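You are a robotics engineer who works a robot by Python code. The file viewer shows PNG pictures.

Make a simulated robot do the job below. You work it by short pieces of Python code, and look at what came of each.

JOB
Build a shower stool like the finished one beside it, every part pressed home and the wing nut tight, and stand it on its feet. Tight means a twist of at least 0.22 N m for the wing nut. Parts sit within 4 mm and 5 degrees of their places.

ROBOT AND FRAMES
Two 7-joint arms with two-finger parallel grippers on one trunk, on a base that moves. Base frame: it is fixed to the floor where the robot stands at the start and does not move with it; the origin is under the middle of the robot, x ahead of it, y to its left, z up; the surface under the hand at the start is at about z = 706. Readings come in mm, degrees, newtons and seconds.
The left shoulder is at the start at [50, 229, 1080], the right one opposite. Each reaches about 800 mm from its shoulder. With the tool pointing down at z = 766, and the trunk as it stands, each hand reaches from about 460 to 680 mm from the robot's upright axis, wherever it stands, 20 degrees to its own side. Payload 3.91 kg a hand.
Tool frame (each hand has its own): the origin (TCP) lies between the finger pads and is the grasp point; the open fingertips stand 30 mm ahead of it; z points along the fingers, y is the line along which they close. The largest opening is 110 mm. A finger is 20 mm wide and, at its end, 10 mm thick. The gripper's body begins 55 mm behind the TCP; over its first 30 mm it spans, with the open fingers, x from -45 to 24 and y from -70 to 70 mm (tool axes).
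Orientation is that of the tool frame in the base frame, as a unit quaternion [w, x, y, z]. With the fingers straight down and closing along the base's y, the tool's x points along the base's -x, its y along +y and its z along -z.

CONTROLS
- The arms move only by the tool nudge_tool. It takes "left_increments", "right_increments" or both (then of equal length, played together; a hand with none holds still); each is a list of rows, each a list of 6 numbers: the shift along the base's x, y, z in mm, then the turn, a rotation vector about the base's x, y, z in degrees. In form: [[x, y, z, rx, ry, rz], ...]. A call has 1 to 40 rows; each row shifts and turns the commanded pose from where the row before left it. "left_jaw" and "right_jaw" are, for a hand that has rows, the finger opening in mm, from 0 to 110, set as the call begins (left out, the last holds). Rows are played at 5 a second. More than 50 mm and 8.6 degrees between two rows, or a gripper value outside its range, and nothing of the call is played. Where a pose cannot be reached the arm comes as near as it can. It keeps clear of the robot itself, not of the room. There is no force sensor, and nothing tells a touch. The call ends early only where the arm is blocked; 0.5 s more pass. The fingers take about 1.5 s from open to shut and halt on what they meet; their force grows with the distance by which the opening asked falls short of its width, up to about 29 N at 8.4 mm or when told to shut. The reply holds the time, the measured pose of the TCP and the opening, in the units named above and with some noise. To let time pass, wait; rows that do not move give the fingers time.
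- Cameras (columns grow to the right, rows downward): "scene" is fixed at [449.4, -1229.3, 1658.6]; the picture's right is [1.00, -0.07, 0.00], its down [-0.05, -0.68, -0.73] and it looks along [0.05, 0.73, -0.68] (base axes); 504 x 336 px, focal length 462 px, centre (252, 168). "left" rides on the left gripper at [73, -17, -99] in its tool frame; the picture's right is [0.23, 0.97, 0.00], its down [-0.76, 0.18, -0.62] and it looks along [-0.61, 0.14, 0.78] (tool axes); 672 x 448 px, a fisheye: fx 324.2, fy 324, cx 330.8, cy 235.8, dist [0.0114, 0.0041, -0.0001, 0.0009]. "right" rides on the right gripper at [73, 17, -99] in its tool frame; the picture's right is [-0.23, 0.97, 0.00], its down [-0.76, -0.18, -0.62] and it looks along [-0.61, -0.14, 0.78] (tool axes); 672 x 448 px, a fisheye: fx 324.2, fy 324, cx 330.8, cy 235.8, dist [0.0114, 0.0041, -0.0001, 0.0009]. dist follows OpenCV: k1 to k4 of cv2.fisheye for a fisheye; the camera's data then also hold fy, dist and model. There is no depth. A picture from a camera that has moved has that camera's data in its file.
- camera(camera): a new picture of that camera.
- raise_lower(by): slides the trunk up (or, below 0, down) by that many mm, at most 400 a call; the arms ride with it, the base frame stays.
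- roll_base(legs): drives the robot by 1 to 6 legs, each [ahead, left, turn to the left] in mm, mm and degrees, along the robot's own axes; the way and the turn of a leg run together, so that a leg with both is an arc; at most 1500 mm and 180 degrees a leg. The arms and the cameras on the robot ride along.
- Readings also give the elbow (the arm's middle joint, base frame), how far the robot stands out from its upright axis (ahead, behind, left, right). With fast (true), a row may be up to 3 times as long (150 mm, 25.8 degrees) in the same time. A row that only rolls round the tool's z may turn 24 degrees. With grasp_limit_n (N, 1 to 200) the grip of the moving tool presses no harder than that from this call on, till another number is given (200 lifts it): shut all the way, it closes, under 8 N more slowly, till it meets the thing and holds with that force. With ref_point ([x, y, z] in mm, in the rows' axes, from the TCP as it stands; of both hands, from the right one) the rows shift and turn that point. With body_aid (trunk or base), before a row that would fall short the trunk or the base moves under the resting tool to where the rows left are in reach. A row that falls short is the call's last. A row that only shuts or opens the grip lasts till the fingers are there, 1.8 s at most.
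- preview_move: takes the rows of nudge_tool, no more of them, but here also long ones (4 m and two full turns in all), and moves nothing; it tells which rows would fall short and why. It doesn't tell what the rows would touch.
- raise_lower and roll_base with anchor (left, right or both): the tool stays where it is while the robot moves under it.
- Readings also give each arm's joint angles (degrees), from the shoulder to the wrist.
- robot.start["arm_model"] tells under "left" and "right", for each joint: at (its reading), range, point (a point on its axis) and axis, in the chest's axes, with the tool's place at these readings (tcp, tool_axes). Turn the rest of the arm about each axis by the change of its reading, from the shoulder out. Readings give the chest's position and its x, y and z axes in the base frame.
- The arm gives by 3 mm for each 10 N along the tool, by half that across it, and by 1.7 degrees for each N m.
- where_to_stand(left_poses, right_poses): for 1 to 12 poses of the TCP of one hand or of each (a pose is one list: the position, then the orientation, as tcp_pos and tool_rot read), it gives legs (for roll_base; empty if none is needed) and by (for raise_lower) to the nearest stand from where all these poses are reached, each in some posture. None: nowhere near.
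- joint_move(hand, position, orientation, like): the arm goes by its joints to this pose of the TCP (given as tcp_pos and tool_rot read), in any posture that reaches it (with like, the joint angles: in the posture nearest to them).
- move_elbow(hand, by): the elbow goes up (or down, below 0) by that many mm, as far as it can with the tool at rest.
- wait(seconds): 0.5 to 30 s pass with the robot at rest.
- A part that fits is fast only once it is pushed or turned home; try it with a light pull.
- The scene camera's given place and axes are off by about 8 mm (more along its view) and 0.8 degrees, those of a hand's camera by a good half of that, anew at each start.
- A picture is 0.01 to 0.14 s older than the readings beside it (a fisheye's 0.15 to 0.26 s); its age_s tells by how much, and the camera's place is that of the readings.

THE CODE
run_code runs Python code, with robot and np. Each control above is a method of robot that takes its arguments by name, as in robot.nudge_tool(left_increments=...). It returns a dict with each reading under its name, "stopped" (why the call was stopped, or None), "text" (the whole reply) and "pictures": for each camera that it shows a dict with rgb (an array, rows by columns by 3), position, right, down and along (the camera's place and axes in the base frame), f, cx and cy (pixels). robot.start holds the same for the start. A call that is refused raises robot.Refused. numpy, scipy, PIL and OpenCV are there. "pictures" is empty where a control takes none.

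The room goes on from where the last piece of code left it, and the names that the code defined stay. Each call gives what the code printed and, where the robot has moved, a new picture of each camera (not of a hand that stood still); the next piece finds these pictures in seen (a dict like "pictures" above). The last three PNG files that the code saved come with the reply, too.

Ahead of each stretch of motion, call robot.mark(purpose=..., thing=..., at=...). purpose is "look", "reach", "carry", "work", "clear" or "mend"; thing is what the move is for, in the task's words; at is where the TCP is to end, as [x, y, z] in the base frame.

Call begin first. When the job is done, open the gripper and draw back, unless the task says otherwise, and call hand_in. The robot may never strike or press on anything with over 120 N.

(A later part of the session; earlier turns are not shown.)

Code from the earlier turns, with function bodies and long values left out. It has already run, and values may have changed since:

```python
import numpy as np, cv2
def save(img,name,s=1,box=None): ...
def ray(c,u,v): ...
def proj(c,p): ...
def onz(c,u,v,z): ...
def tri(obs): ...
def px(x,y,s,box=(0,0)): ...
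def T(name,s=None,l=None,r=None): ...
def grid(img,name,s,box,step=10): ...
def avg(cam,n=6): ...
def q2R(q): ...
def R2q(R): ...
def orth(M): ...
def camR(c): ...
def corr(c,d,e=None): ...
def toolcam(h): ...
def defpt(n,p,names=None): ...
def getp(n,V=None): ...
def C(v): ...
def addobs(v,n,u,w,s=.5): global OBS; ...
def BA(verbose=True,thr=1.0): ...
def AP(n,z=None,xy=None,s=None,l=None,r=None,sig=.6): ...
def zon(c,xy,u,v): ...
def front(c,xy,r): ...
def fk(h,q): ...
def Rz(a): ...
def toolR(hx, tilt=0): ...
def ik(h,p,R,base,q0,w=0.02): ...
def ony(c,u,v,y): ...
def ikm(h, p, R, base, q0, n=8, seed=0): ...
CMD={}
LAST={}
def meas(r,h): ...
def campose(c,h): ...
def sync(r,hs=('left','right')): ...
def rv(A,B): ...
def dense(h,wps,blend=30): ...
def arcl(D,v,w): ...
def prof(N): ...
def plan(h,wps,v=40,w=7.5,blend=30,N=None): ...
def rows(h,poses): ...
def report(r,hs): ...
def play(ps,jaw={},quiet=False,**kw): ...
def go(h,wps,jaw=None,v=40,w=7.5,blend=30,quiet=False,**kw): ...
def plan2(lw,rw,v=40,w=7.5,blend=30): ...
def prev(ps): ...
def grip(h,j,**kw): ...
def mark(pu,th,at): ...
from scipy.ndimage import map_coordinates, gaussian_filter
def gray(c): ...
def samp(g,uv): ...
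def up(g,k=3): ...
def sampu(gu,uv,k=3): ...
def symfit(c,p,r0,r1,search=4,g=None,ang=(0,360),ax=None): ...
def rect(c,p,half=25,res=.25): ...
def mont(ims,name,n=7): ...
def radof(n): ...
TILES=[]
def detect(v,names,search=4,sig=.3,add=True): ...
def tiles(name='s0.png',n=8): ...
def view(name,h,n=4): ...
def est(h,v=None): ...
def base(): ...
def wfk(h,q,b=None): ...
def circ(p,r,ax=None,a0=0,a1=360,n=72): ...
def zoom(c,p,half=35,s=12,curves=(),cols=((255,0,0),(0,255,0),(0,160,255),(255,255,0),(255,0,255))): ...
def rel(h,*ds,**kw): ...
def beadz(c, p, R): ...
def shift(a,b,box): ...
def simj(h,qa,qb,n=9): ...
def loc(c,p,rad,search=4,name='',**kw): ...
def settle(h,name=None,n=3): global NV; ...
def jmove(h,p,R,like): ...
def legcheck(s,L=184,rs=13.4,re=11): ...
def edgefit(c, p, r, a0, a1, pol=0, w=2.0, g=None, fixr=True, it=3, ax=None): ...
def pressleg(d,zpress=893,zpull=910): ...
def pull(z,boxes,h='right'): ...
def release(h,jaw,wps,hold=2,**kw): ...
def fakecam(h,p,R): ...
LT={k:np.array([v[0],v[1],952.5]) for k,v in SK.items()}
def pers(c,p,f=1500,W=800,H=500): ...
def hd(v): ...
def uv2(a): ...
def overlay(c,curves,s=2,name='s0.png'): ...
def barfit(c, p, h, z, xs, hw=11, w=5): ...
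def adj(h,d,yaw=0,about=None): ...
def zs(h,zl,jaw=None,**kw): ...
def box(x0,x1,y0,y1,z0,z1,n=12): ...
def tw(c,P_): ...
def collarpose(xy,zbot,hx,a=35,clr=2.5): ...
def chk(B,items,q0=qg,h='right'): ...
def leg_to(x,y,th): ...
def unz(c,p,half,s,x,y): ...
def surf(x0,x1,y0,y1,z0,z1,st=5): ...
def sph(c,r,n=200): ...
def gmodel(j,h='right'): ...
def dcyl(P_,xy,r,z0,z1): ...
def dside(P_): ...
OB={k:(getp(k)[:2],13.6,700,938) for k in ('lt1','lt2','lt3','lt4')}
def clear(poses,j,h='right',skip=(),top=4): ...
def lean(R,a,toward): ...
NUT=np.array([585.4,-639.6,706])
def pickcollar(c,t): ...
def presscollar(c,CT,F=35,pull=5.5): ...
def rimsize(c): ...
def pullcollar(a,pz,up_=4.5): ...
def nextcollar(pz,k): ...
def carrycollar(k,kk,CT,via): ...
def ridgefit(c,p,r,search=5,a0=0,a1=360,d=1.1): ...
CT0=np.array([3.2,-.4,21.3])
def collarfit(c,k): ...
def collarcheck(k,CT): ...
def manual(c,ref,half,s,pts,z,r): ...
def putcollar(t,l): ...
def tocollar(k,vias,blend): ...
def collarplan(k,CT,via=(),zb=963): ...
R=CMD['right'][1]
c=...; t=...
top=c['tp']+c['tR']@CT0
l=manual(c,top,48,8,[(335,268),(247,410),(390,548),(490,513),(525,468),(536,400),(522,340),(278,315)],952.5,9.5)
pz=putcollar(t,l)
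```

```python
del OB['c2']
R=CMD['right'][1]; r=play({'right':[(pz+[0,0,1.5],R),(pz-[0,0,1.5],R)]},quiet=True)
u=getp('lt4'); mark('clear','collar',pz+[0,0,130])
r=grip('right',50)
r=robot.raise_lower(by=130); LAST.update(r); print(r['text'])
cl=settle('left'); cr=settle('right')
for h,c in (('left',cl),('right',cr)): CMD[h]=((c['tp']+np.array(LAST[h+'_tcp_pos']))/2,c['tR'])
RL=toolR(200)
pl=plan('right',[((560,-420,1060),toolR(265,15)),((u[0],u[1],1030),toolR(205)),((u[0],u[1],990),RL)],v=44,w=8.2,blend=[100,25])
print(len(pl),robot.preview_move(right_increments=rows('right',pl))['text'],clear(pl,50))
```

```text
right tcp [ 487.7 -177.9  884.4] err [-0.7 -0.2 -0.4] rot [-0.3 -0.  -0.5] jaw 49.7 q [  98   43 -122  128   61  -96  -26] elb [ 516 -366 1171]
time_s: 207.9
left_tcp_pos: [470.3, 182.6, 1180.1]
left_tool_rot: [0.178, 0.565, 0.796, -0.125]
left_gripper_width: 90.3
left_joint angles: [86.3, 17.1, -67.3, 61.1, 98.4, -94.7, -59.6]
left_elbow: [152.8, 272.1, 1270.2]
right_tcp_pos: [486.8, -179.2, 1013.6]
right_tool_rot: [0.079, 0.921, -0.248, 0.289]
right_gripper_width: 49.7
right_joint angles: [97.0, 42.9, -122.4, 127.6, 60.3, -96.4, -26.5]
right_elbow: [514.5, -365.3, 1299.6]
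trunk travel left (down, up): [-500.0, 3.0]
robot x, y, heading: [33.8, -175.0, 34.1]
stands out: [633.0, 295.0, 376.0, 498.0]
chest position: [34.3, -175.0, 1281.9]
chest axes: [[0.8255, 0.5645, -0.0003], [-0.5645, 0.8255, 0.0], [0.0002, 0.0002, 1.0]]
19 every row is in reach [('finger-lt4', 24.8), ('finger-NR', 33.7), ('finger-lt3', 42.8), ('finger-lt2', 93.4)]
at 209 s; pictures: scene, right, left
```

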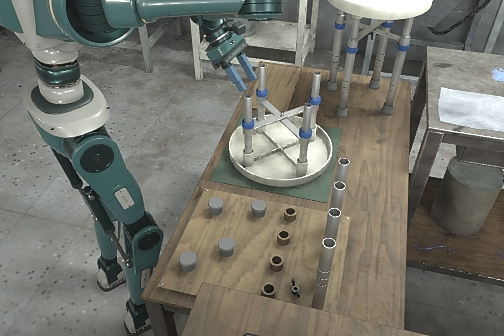

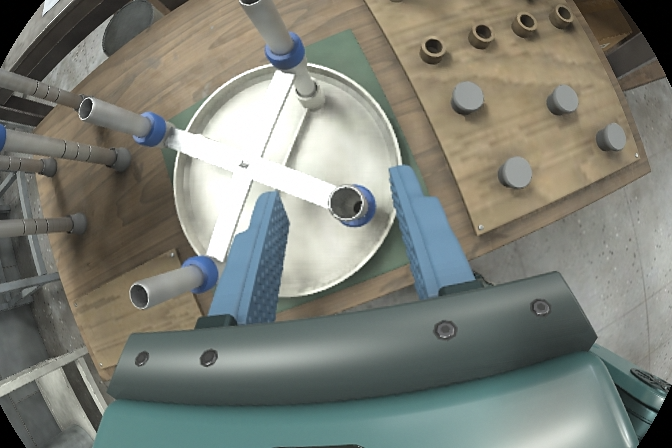

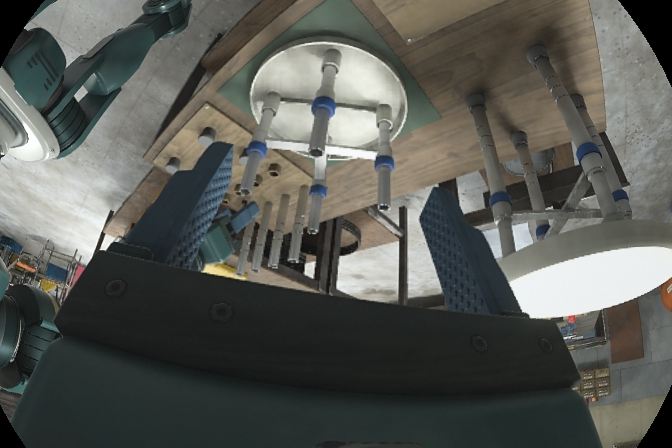

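```python
for k in ('FL','NL'): LT[k]=loc(cr,LT[k],(7,13),6,name=k)
LT['NR']=loc(cr,LT['NR'],(7,10.6),6,name='NR'); TILES.clear()
LT['FR']=LT['FL']+LT['NR']-LT['NL']; print(LT)
mark('reach','lower leg',[u[0],u[1],890])
r=play({'right':pl},{'right':50})
c=settle('right'); t=loc(c,getp('lt4'),(9,15),5,name='l4'); tiles(); print(c['tp'],rv(RL,c['tR']))
```

```text
FL [707.  -80.5 952.5] d [-0.3  1.   0. ] (np.float64(8.8), np.float64(10.4)) 735
NL [550.  -29.8 952.5] d [0. 1. 0.] (np.float64(8.8), np.float64(10.0)) 606
NR [ 499.4 -187.   952.5] d [ 0.2 -0.   0. ] (np.float64(8.8), np.float64(10.0)) 778
{'FR': array([ 656.3, -237.8,  952.5]), 'FL': array([707. , -80.5, 952.5]), 'NL': array([550. , -29.8, 952.5]), 'NR': array([ 499.4, -187. ,  952.5])}
right tcp [ 631.8 -676.9  989.4] err [ 0.1  3.1 -0.6] rot [ 0.  -0.1  0. ] jaw 49.7 q [ 119  103 -130   57   91  -77  -29] elb [ 344 -611 1244]
l4 [ 630.4 -680.5  937.6] d [-1.3 -0.5  0. ] (np.float64(11.6), np.float64(12.8)) 1557
[ 628.7 -678.4  991.1] [ 0.1 -0.2  0.2]
at 214 s; pictures: scene, right, s0.png
```

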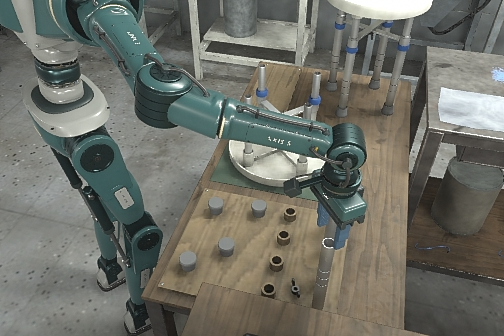

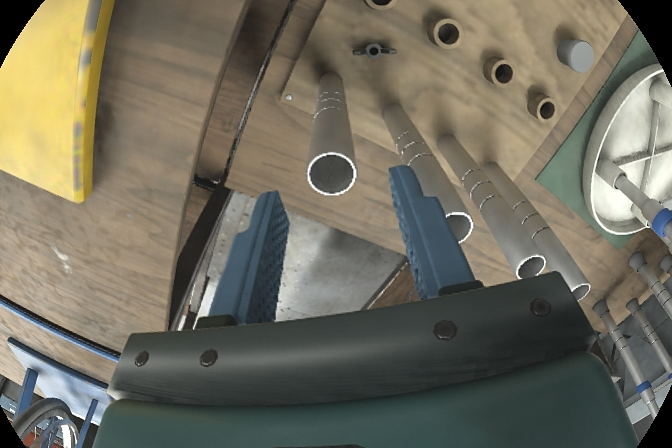

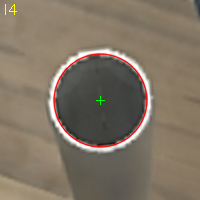

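```python
def picktube(c,t):
    d=t-c['tp']; p=CMD['right'][0]
    r=go('right',[(p[0]+d[0],p[1]+d[1],p[2]-15),(p[0]+d[0],p[1]+d[1],890)],v=32,blend=8); r=grip('right',0); return settle('right')
def tubeclear(pl,skip):
    out={}
    for p,R in pl:
        W=np.array([p+R[:,2]*s_ for s_ in np.linspace(0,184,24)])
        for k,o in OB.items():
            if k not in skip: out[k]=min(out.get(k,1e9),dcyl(W,o[0],o[1]+13,o[2],o[3]).min())
    return [(k,round(float(v),1)) for k,v in sorted(out.items(),key=lambda t:t[1])[:3]]
cg=picktube(c,t); p=CMD['right'][0]
for k in LT: OB[k]=(LT[k][:2],11,700,953)
g=LT['FL']
pl=plan('right',[(p[0],p[1],930),(p[0]-50,p[1]+30,1175),(g[0]-20,g[1]-60,1175),(g[0],g[1],1175),(g[0],g[1],1158)],v=44,blend=[20,100,30,10])
print(len(pl),robot.preview_move(right_increments=rows('right',pl))['text'],tubeclear(pl,('lt4',)),clear(pl,26,skip=('lt4',)))
```

```text
right tcp [ 633.  -682.4  888.4] err [-0.5 -0.3 -1.6] rot [ 0.  -0.1  0.1] jaw 49.7 q [  79   82 -145   41  149  -51  -48] elb [ 418 -558 1251]
right tcp [ 632.8 -682.   888.4] err [-0.7  0.1 -1.6] rot [ 0.6 -0.1  0.4] jaw 26.6 q [  78   82 -145   41  150  -52  -49] elb [ 418 -561 1251]
22 every row is in reach [('FL', 21.0), ('FR', 38.0), ('lt3', 51.2)] [('body-lt3', 25.3), ('finger-lt3', 41.3), ('finger-side', 72.4), ('flange-lt3', 73.6)]
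at 217 s; pictures: scene, right
```

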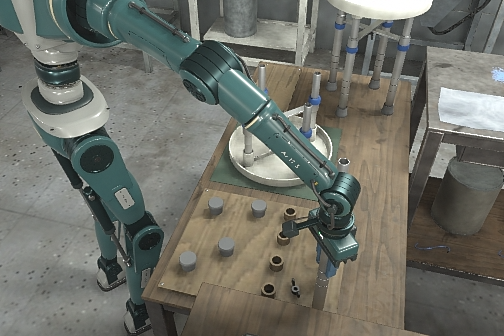

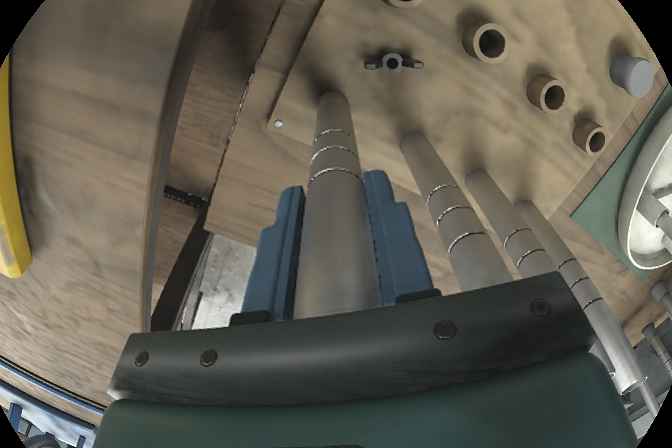

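```python
pl=plan('right',[(p[0],p[1],995),(p[0]-30,p[1]+40,1175),(g[0]-20,g[1]-60,1175),(g[0],g[1],1175),(g[0],g[1],1158)],v=44,blend=[20,90,30,10])
print(len(pl),robot.preview_move(right_increments=rows('right',pl))['text'],tubeclear(pl,('lt4',)))
mark('carry','lower leg',[g[0],g[1],1054])
r=play({'right':pl})
c=settle('right'); cl=settle('left'); LE=182.6; e=c['tp']+c['tR'][:,2]*LE; print(c['tp'],e,rv(RL,c['tR']))
mont([zoom(c,g,30,13),zoom(c,g,30,13,[circ(g,9.8),circ(e,13.5),circ([g[0],g[1],871],17.5)])],'s0.png',2)
mont([zoom(cl,g,24,16),zoom(cl,g,24,16,[circ(g,9.8),circ(e,13.5)])],'s1.png',2)
```

```text
22 every row is in reach [('FL', 21.0), ('lt3', 36.6), ('FR', 38.0)]
right tcp [ 705.7  -80.7 1158.6] err [-1.3 -0.2  0.6] rot [-0.1 -0.4  0.1] jaw 26.6 q [  94   33  -83   52   87 -100   33] elb [ 518 -307 1301]
[ 705.4  -81.  1159. ] [705.9 -81.2 976.4] [-0.1 -0.2  0.2]
at 223 s; pictures: scene, right, s0.png, s1.png
```

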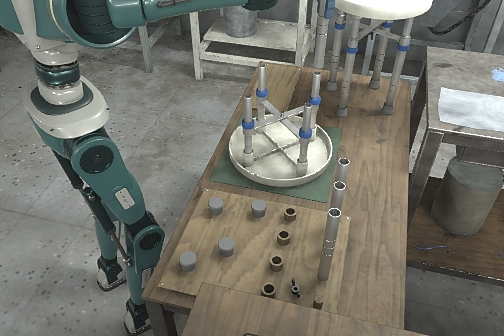

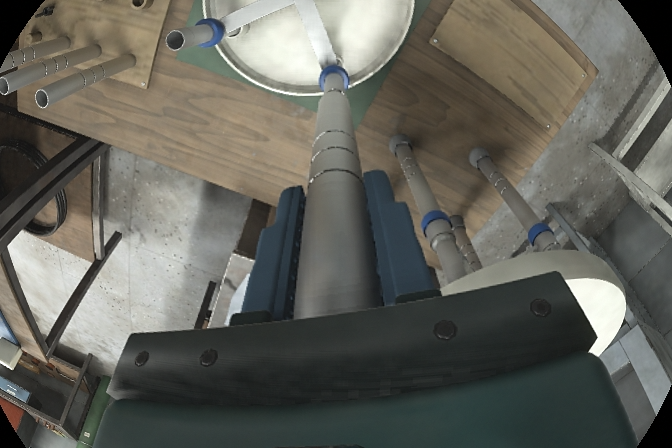

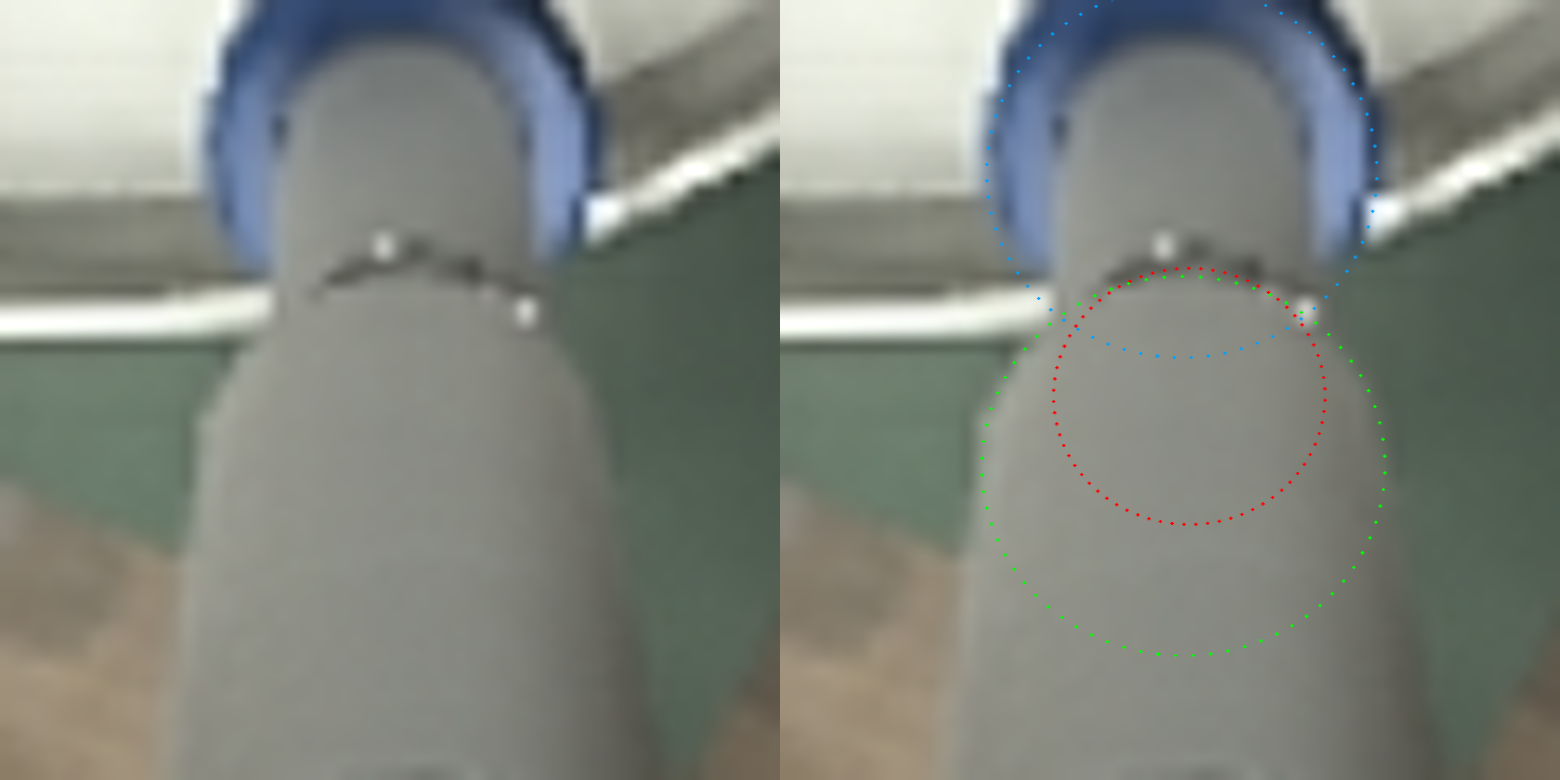

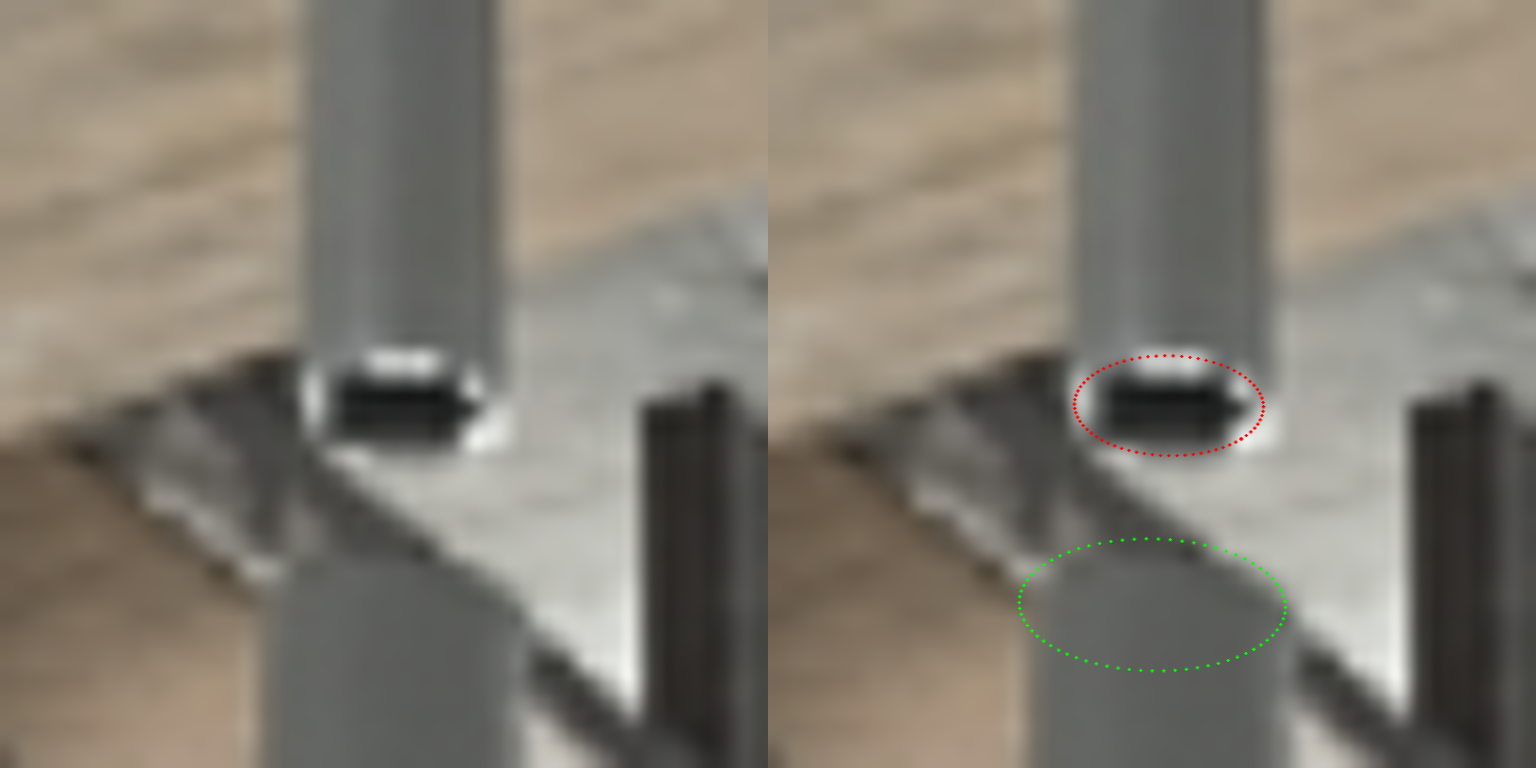

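```python
def lat(c,xy,z0,z1,r,w=2.5,ax=None):
    # sideways offset of a vertical tube from its two outline edges
    o=c['position']; d=np.array([xy[0]-o[0],xy[1]-o[1],0]); D=np.linalg.norm(d); d/=D; n=np.array([-d[1],d[0],0]); re=r*D/np.sqrt(D*D-r*r)
    zs_=np.linspace(z0,z1,15); ds=np.arange(-w,w+.01,.05); out=[]
    ch=[up(c['rgb'][...,i].astype(float)) for i in range(3)]
    for sg in (1,-1):
        P_=np.array([xy[0],xy[1],0])+(sg*re+ds)[:,None,None]*n+zs_[None,:,None]*np.array([0,0,1.]); uv=proj(c,P_)
        G=sum(np.abs(np.gradient(gaussian_filter(sampu(k,uv),(3,0)),axis=0)) for k in ch); out.append(np.median(ds[G.argmax(0)]))
    return n[:2],n[:2]@np.array(xy[:2])+np.mean(out),round((out[0]-out[1])/2,2)
def tubeoffset(c,cl,g,LE):
    e=c['tp']+c['tR'][:,2]*LE; A=[];b=[]
    for cam,zl,zu in ((c,(e[2]+5,e[2]+30),(905,935)),(cl,(e[2]+3,e[2]+22),(920,945))):
        n1,v1,w1=lat(cam,e,*zl,13.5); n2,v2,w2=lat(cam,g,*zu,11); off=(v2-n2@g[:2])-(v1-n1@e[:2])+n2@(g-e)[:2]
        print('n',np.round(n2*100),'end dev',round(v1-n1@e[:2],2),w1,'leg dev',round(v2-n2@g[:2],2),w2,'-> move',round(off,2)); A.append(n2); b.append(off)
    return np.linalg.solve(np.array(A),np.array(b))
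print(tubeoffset(c,cl,g,LE))
```

```text
n [-16.  99.] end dev -0.95 -0.85 leg dev -0.43 -0.57 -> move 1.08
n [78. 63.] end dev 1.18 -0.12 leg dev -0.15 -0.4 -> move 0.03
[-0.7  1. ]
at 223 s; pictures: none, as the robot has not moved
```

```python
mark('work','lower leg',[g[0],g[1],1054])
r=rel('right',(-.5,.9,-6),(0,0,-32),v=8,blend=3)
```

```text
right tcp [ 706.8  -78.6 1121.6] err [0.3 1.  1.6] rot [-0.1 -0.2  0.1] jaw 26.6 q [ 90  33 -82  53  85 -96  34] elb [ 518 -308 1279]
at 225 s; pictures: scene, right
```

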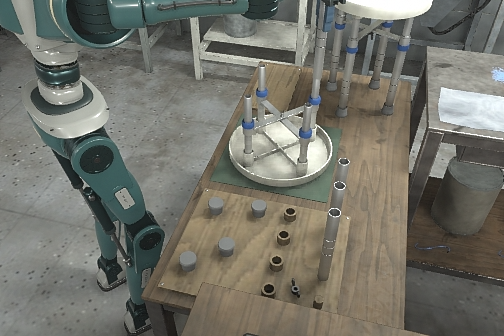

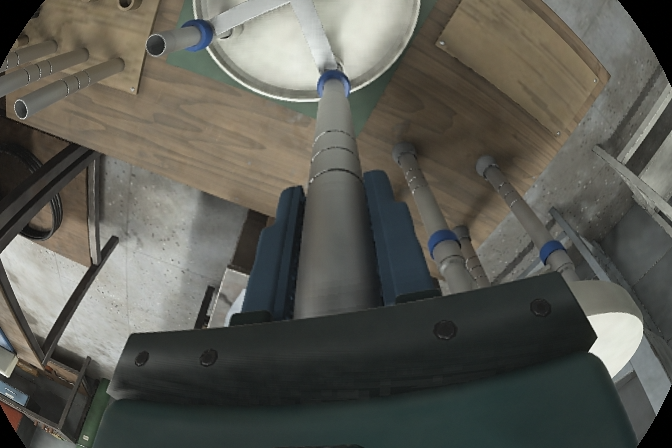

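```python
def presstube(zc=1053.3):
    r=zs('right',[1112,1097,1080,1066,1057,zc-2,zc-7,zc-10.5,zc-12]); a=settle('right'); al=settle('left')
    print('z',a['tp'][2])
    if a['tp'][2]>zc+3: return a,None
    r=zs('right',[zc-5,zc+1,zc+5]); b=settle('right')
    print('z',a['tp'][2].round(1),b['tp'][2].round(1),'collar',shift(a,b,(312,72,356,104)),'grooves',shift(a,b,(305,125,365,185)))
    mont([zoom(k,k['tp']+k['tR'][:,2]*183,30,13) for k in (a,b)],'s0.png',2); return a,b
a,b=presstube()
```

```text
right tcp [ 706.4  -79.3 1054.2] err [-0.1  0.3 12.9] rot [-0.1 -0.2  0. ] jaw 26.6 q [ 83  33 -84  52  84 -89  33] elb [ 513 -308 1253]
z 1052.7850744766492
right tcp [ 706.4  -79.2 1054.4] err [-0.1  0.4 -3.9] rot [ 0.  -0.2  0.1] jaw 26.6 q [ 83  33 -83  54  84 -89  34] elb [ 516 -312 1254]
z 1052.8 1055.0 collar (-0.03, 0.0) grooves (0.04, 0.02)
at 230 s; pictures: scene, right, s0.png
```

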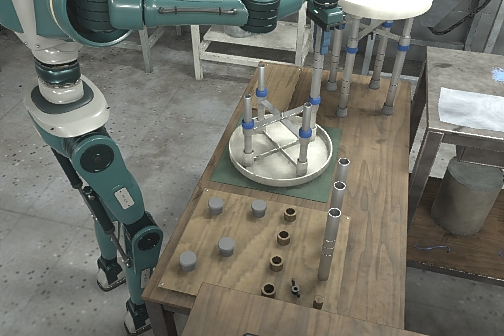

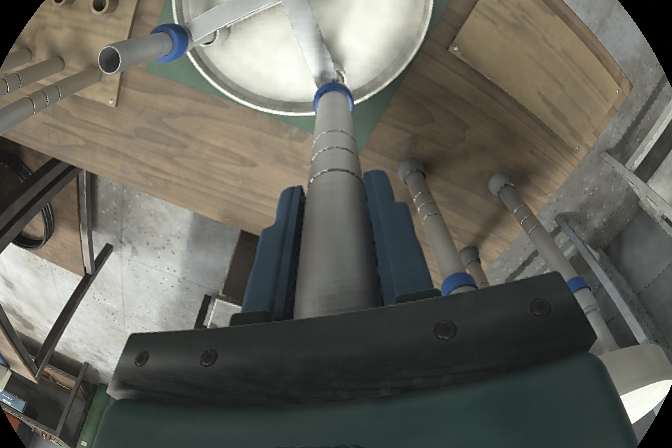

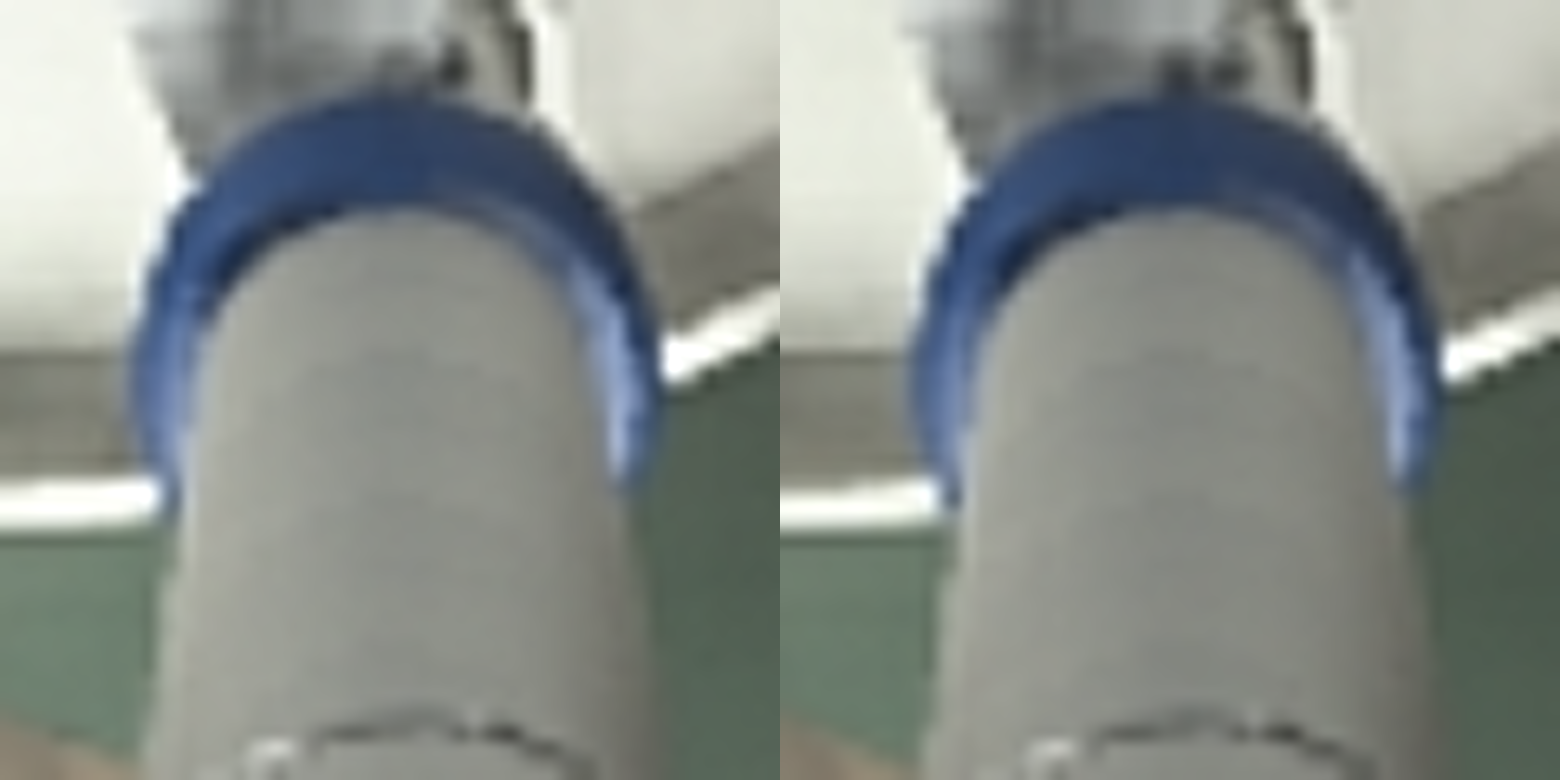

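```python
def totube(k,placed,zc=1053.3,vias=()):
    r=zs('right',[zc+1.5,zc-1.5],quiet=True); OB[placed]=(LT[placed][:2],13.6,700,1103)
    u=getp(k); p=CMD['right'][0]
    pl=[CMD['right']]*2+plan('right',[(p[0],p[1],1170)]+list(vias)+[(u[0],u[1],1030),(u[0],u[1],990)],v=46,blend=[22]+[60]*len(vias)+[25])
    tx=robot.preview_move(right_increments=rows('right',pl))['text']; cl_=clear(pl[3:],50); print(len(pl),tx,cl_)
    if tx.startswith('every') and cl_[0][1]>5:
        mark('reach','lower leg',[u[0],u[1],890]); r=play({'right':pl},{'right':50})
        c=settle('right'); t=loc(c,u,(9,15),5,name=k); TILES.clear(); return c,t
    return None,None
def carrytube(k,to,vias=()):
    p=CMD['right'][0]; g=LT[to]; del OB[k]
    pl=plan('right',[(p[0],p[1],965)]+list(vias)+[(g[0],g[1],1172),(g[0],g[1],1158)],v=44,blend=[20]+[70]*len(vias)+[10])
    tx=robot.preview_move(right_increments=rows('right',pl))['text']; tc=tubeclear(pl,()); cl_=clear(pl,27); print(len(pl),tx,tc,cl_)
    if tx.startswith('every') and tc[0][1]>12 and cl_[0][1]>10 and 25<LAST['right_gripper_width']<28:
        mark('carry','lower leg',[g[0],g[1],1054]); r=play({'right':pl}); return tubelook(g)
    return None,None
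def tubelook(g):
    c=settle('right'); cl=settle('left'); e=c['tp']+c['tR'][:,2]*LE; print(e,g,rv(RL,c['tR']))
    mont([zoom(c,g+[0,0,-20],30,13),zoom(c,g+[0,0,-20],30,13,[circ(g,9.8),circ(e,13.5),circ([g[0],g[1],871],11.5)])],'s0.png',2)
    mont([zoom(cl,g,24,16),zoom(cl,g,24,16,[circ(g,9.8),circ(e,13.5)])],'s1.png',2); print(tubeoffset(c,cl,g,LE)); return c,cl
del OB['lt4']
c,t=totube('lt3','FL',vias=[(690,-220,1160)])
if c is not None:
    cg=picktube(c,t); print(cg['tp']); c,cl=carrytube('lt3','FR',[(600,-540,1175)])
```

```text
19 every row is in reach [('finger-FL', 10.4), ('finger-lt3', 24.8), ('finger-lt2', 42.9), ('body-FL', 53.7)]
right tcp [ 657.2 -603.4  991.4] err [-0.5 -1.1  1.4] rot [ 0.  -0.1  0.3] jaw 50.5 q [ 71  95 -94  66 101 -70 -17] elb [ 373 -596 1276]
lt3 [ 656.7 -601.7  937.6] d [-1.   0.6  0. ] (np.float64(11.6), np.float64(12.8)) 1542
right tcp [ 656.7 -602.6  888.9] err [-1.3 -0.8 -1.1] rot [ 0.  -0.1  0.3] jaw 50.5 q [  62   84 -107   54  118  -53  -25] elb [ 413 -567 1251]
right tcp [ 656.3 -602.7  888.8] err [-1.7 -0.9 -1.2] rot [-0.3 -0.2  0.1] jaw 26.4 q [  62   84 -107   54  117  -53  -24] elb [ 413 -567 1251]
[ 656.7 -601.   890. ]
16 every row is in reach [('FR', 21.0), ('lt2', 45.1), ('lt1', 83.0)] [('body-lt2', 25.4), ('finger-lt2', 39.6), ('flange-lt2', 72.9), ('body-lt1', 90.4)]
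right tcp [ 656.2 -237.9 1157.5] err [-0.1 -0.1 -0.5] rot [ 0.  -0.1  0.1] jaw 26.4 q [  86   64  -72   88   88 -104   38] elb [ 482 -474 1276]
[ 655.6 -237.8  974.5] [ 656.3 -237.8  952.5] [-0.  -0.1  0.2]
n [-15.  99.] end dev 0.4 -0.55 leg dev 0.47 1.67 -> move -0.03
n [91. 42.] end dev 0.02 2.07 leg dev 1.85 -0.15 -> move 2.54
[2.6 0.4]
at 244 s; pictures: scene, right, s0.png, s1.png
```

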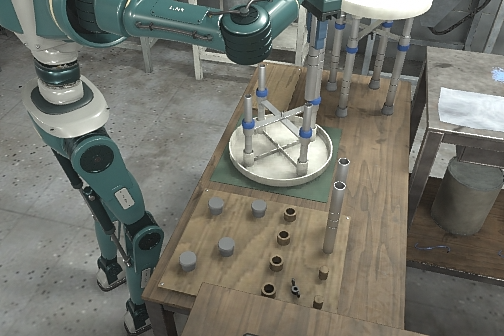

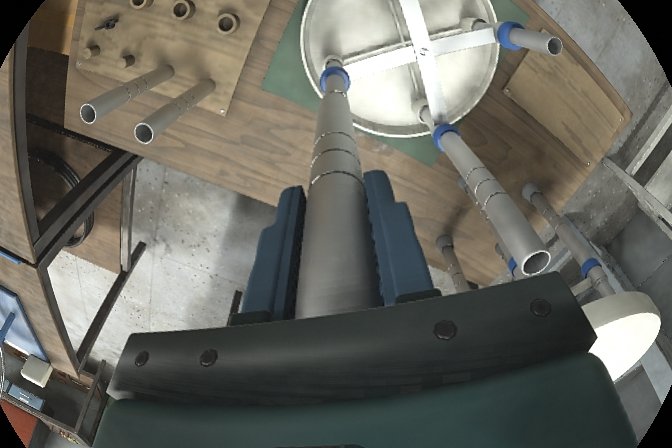

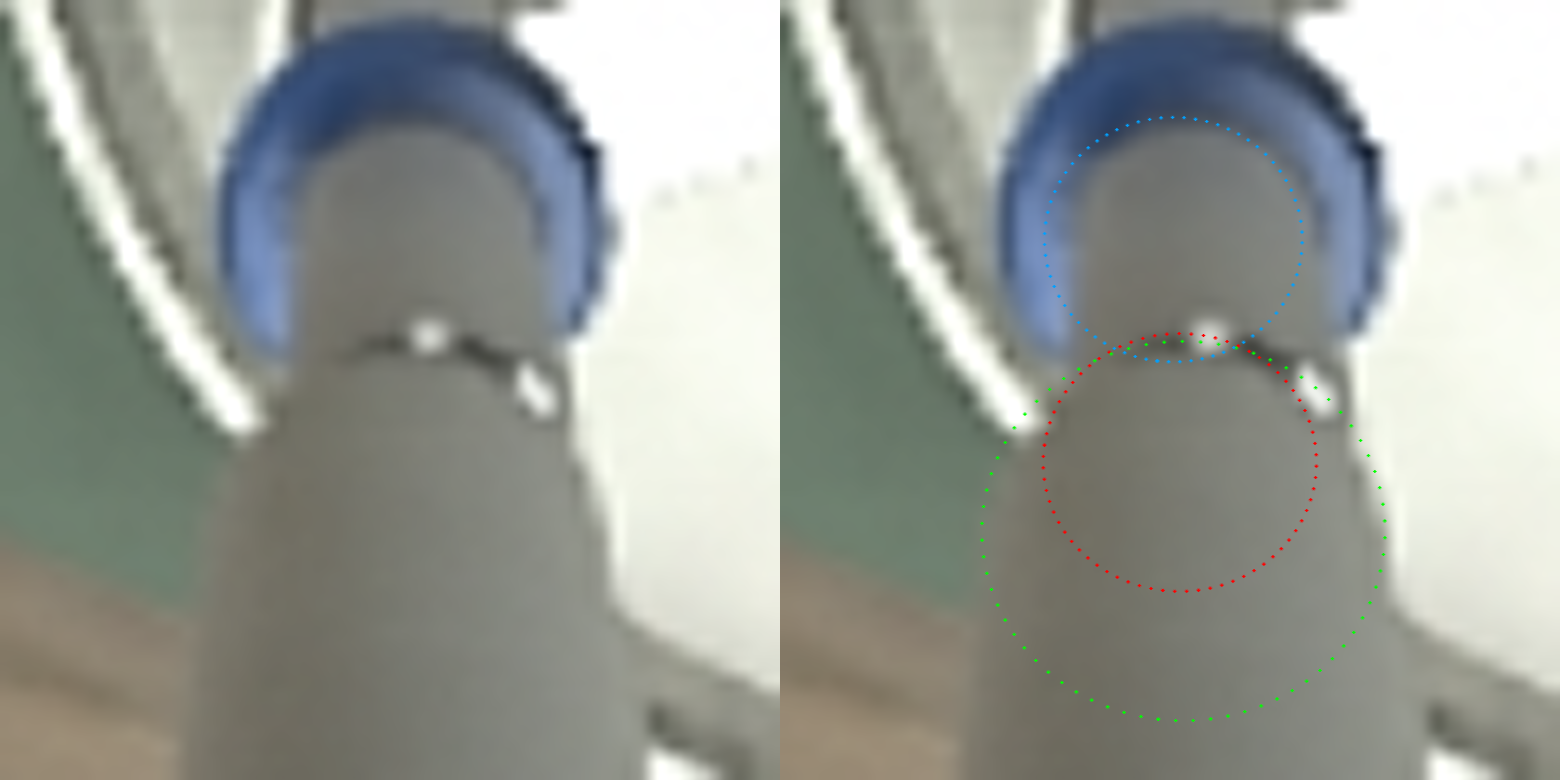

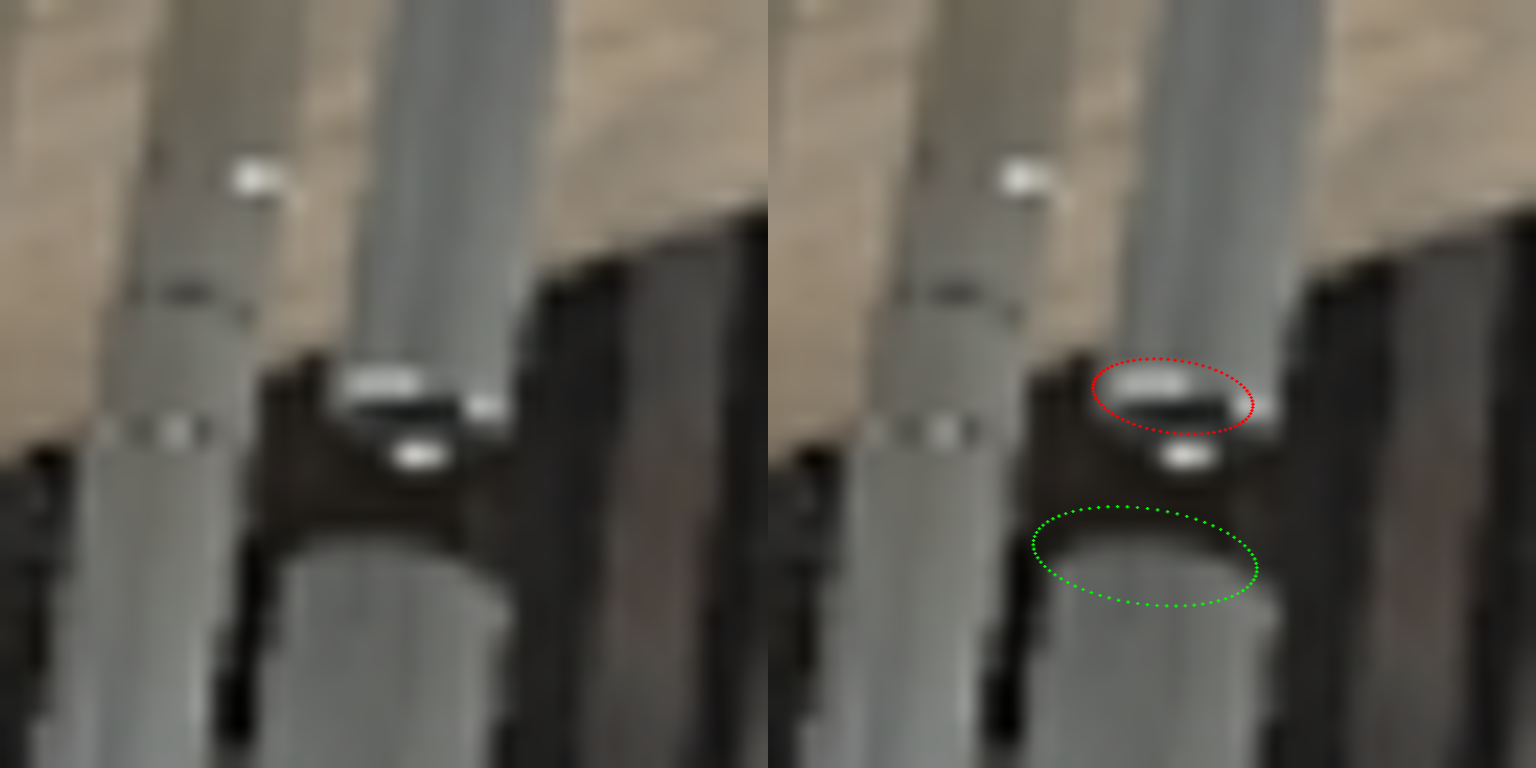

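```python
def puttube(d,to):
    g=LT[to]; mark('work','lower leg',[g[0],g[1],1054])
    r=rel('right',(d[0],d[1],-6),(0,0,-32),v=8,blend=3)
    if LAST['right_tcp_pos'][2]-CMD['right'][0][2]<3.2: return presstube()
    return None,None
a,b=puttube((.5,1.7),'FR')
```

```text
right tcp [ 657.  -235.5 1118.4] err [ 0.2  0.6 -1.6] rot [ 0.  -0.1  0.1] jaw 26.4 q [ 82  65 -73  89  86 -99  38] elb [ 484 -476 1265]
right tcp [ 656.4 -234.7 1053.8] err [-0.4  1.4 12.5] rot [ 0.  -0.1  0. ] jaw 26.4 q [ 74  64 -75  88  83 -90  37] elb [ 481 -476 1241]
z 1053.383732191404
right tcp [ 656.9 -237.2 1053.6] err [ 0.1 -1.1 -4.7] rot [ 0.2 -0.1  0.1] jaw 26.4 q [ 76  65 -77  89  84 -90  38] elb [ 478 -480 1247]
z 1053.4 1055.0 collar (-0.05, -0.01) grooves (0.05, 0.05)
at 250 s; pictures: scene, right, s0.png
```

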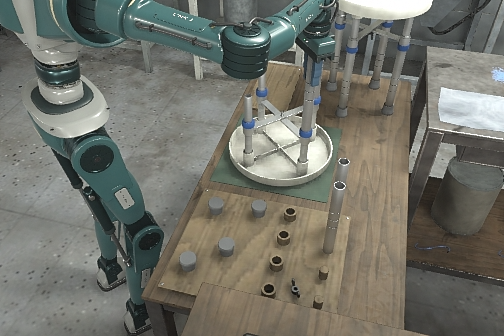

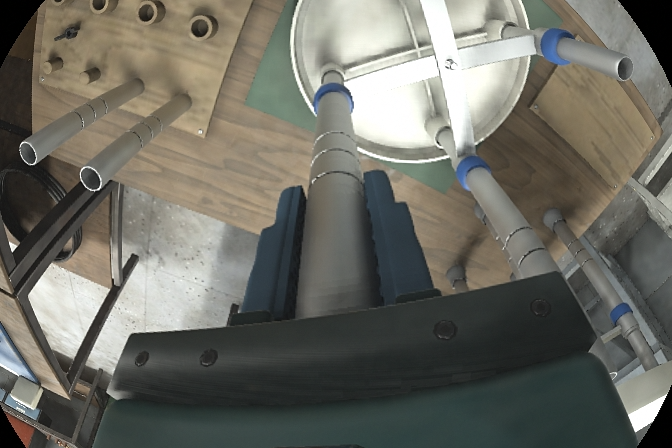

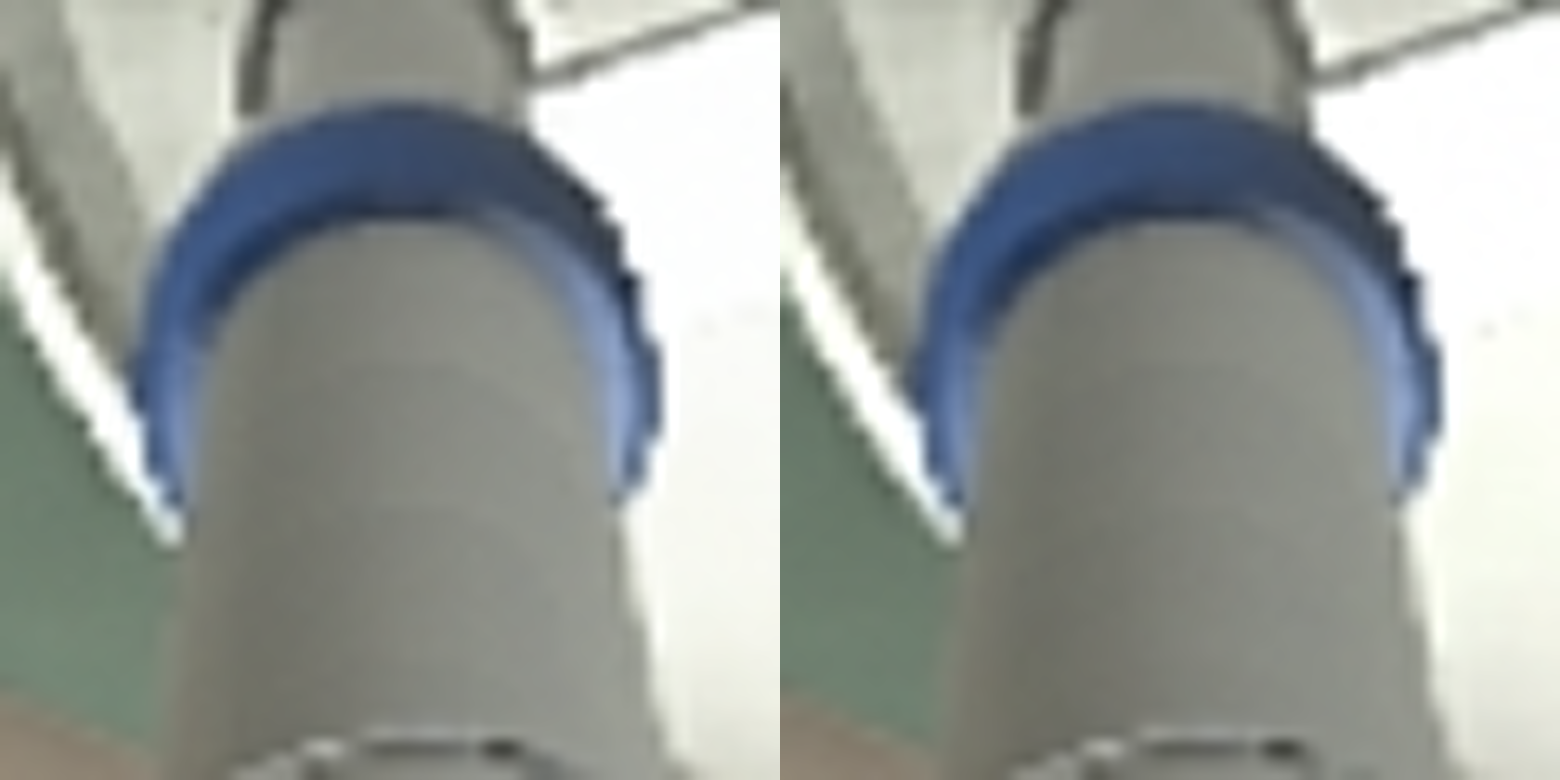

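```python
r=zs('right',[1055,1052],quiet=True); OB['FR']=(LT['FR'][:2],13.6,700,1103)
OB['peg3']=(getp('lt3')[:2],12,700,740); OB['peg4']=(getp('lt4')[:2],12,700,740)
RN=toolR(283); p=CMD['right'][0]
pl=[CMD['right']]*2+plan('right',[(p[0],p[1],1170),((635,-330,1165),toolR(220)),((NUT[0],NUT[1],1000),toolR(275)),((NUT[0],NUT[1],930),RN)],v=46,w=8.2,blend=[22,50,50])
tx=robot.preview_move(right_increments=rows('right',pl))['text']; cl_=clear(pl[3:],50); print(len(pl),tx,cl_)
print(clear([(np.array([NUT[0],NUT[1],z]),RN) for z in np.arange(738,930,15)],32))
if tx.startswith('every') and cl_[0][1]>5:
    mark('reach','wing nut',[NUT[0],NUT[1],738]); r=play({'right':pl},{'right':50})
    r=robot.raise_lower(by=-135); LAST.update(r); print(r['text'])
    cl=settle('left'); cr=settle('right')
    for h,c in (('left',cl),('right',cr)): CMD[h]=((c['tp']+np.array(LAST[h+'_tcp_pos']))/2,c['tR'])
    hubv=loc(cr,[NUT[0],NUT[1],718.9],(3,10.5),4,name='nut'); tiles(); print(cr['tp'],rv(RN,cr['tR']))
```

```text
18 every row is in reach [('finger-FR', 10.0), ('body-FR', 53.0), ('finger-lt2', 86.2), ('body-lt2', 88.3)]
[('finger-cuput4', 12.6), ('cam-side', 16.8), ('finger-peg4', 28.0), ('finger-peg3', 35.9)]
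right tcp [ 586.3 -639.8  931.6] err [ 0.9 -0.2  1.6] rot [ 0.3 -0.2 -0.1] jaw 50.4 q [  73  103 -112   74  107  -55 -104] elb [ 335 -618 1289]
time_s: 257.7
left_tcp_pos: [469.1, 180.9, 1045.8]
left_tool_rot: [0.178, 0.565, 0.796, -0.123]
left_gripper_width: 90.3
left_joint angles: [86.9, 17.1, -67.6, 60.9, 98.9, -94.8, -59.5]
left_elbow: [155.0, 270.6, 1134.8]
right_tcp_pos: [585.8, -638.2, 796.8]
right_tool_rot: [-0.003, 0.782, -0.623, 0.0]
right_gripper_width: 50.4
right_joint angles: [73.9, 103.2, -111.4, 74.1, 106.1, -55.7, -103.6]
right_elbow: [334.2, -617.6, 1150.5]
trunk travel left (down, up): [-365.0, 138.0]
robot x, y, heading: [33.8, -175.0, 34.1]
stands out: [633.0, 295.0, 375.0, 782.0]
chest position: [34.4, -174.8, 1144.0]
chest axes: [[0.8255, 0.5645, 0.0001], [-0.5645, 0.8255, -0.0001], [-0.0001, 0.0, 1.0]]
nut [ 584.5 -638.5  718.9] d [-0.9  1.1  0. ] (np.float64(4.8), np.float64(8.8)) 234
[ 585.5 -638.9  796.4] [ 0.2 -0.1  0.2]
at 259 s; pictures: scene, right, left, s0.png
```

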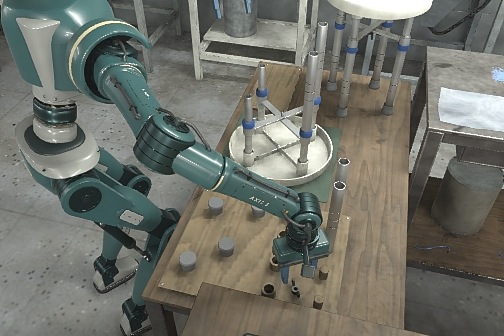

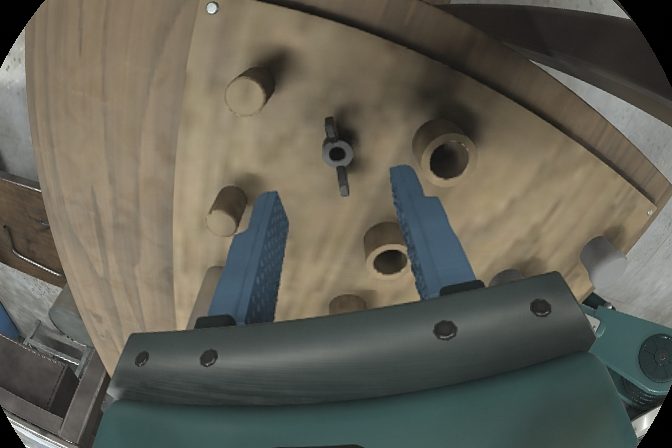

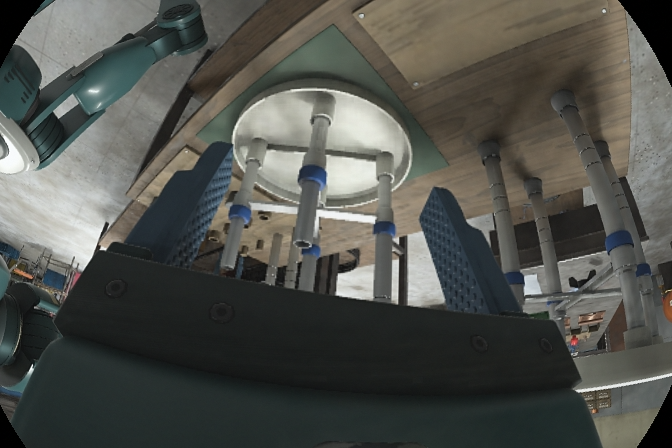

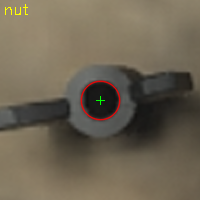

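```python
d=hubv-cr['tp']; p=CMD['right'][0]
r=go('right',[(p[0]+d[0],p[1]+d[1],p[2]-15),(p[0]+d[0],p[1]+d[1],738.3)],jaw=32,v=16,blend=8); r=grip('right',0)
c=settle('right'); cN1=c; hub1=loc(c,hubv,(3,10),3,name='nut'); TILES.clear(); NT=c['tR'].T@(hub1-c['tp']); print(c['tp'],NT)
print(edgefit(c,hub1,4.7,0,360,1,1,fixr=False),edgefit(c,hub1,8.9,0,360,0,1,fixr=False))
mont([zoom(c,hub1,60,7),zoom(c,hub1,60,7,[circ(hub1,4.7),circ(hub1,8.9)])],'s0.png',2)
```

```text
right tcp [ 583.9 -639.   738.5] err [-0.9 -0.9  0.2] rot [-0.1  0.  -0.3] jaw 32.7 q [  71   95 -123   66  119  -45 -110] elb [ 371 -597 1140]
right tcp [ 584.3 -639.   738.5] err [-0.5 -0.9  0.2] rot [-0.3 -0.  -0.4] jaw 16.0 q [  71   95 -123   66  119  -45 -109] elb [ 371 -597 1140]
nut [ 584.1 -639.2  718.9] d [-0.4 -0.7  0. ] (np.float64(4.8), np.float64(8.4)) 43
[ 584.5 -641.4  740.3] [-2.3 -0.1 21.4]
(array([ 584.4, -639. ,  718.9]), np.float64(4.894574318147678), np.float64(0.14273870159822555)) (array([ 584.6, -639.2,  718.9]), np.float64(8.90663630506928), np.float64(0.34384364985015875))
at 261 s; pictures: scene, right, s0.png
```

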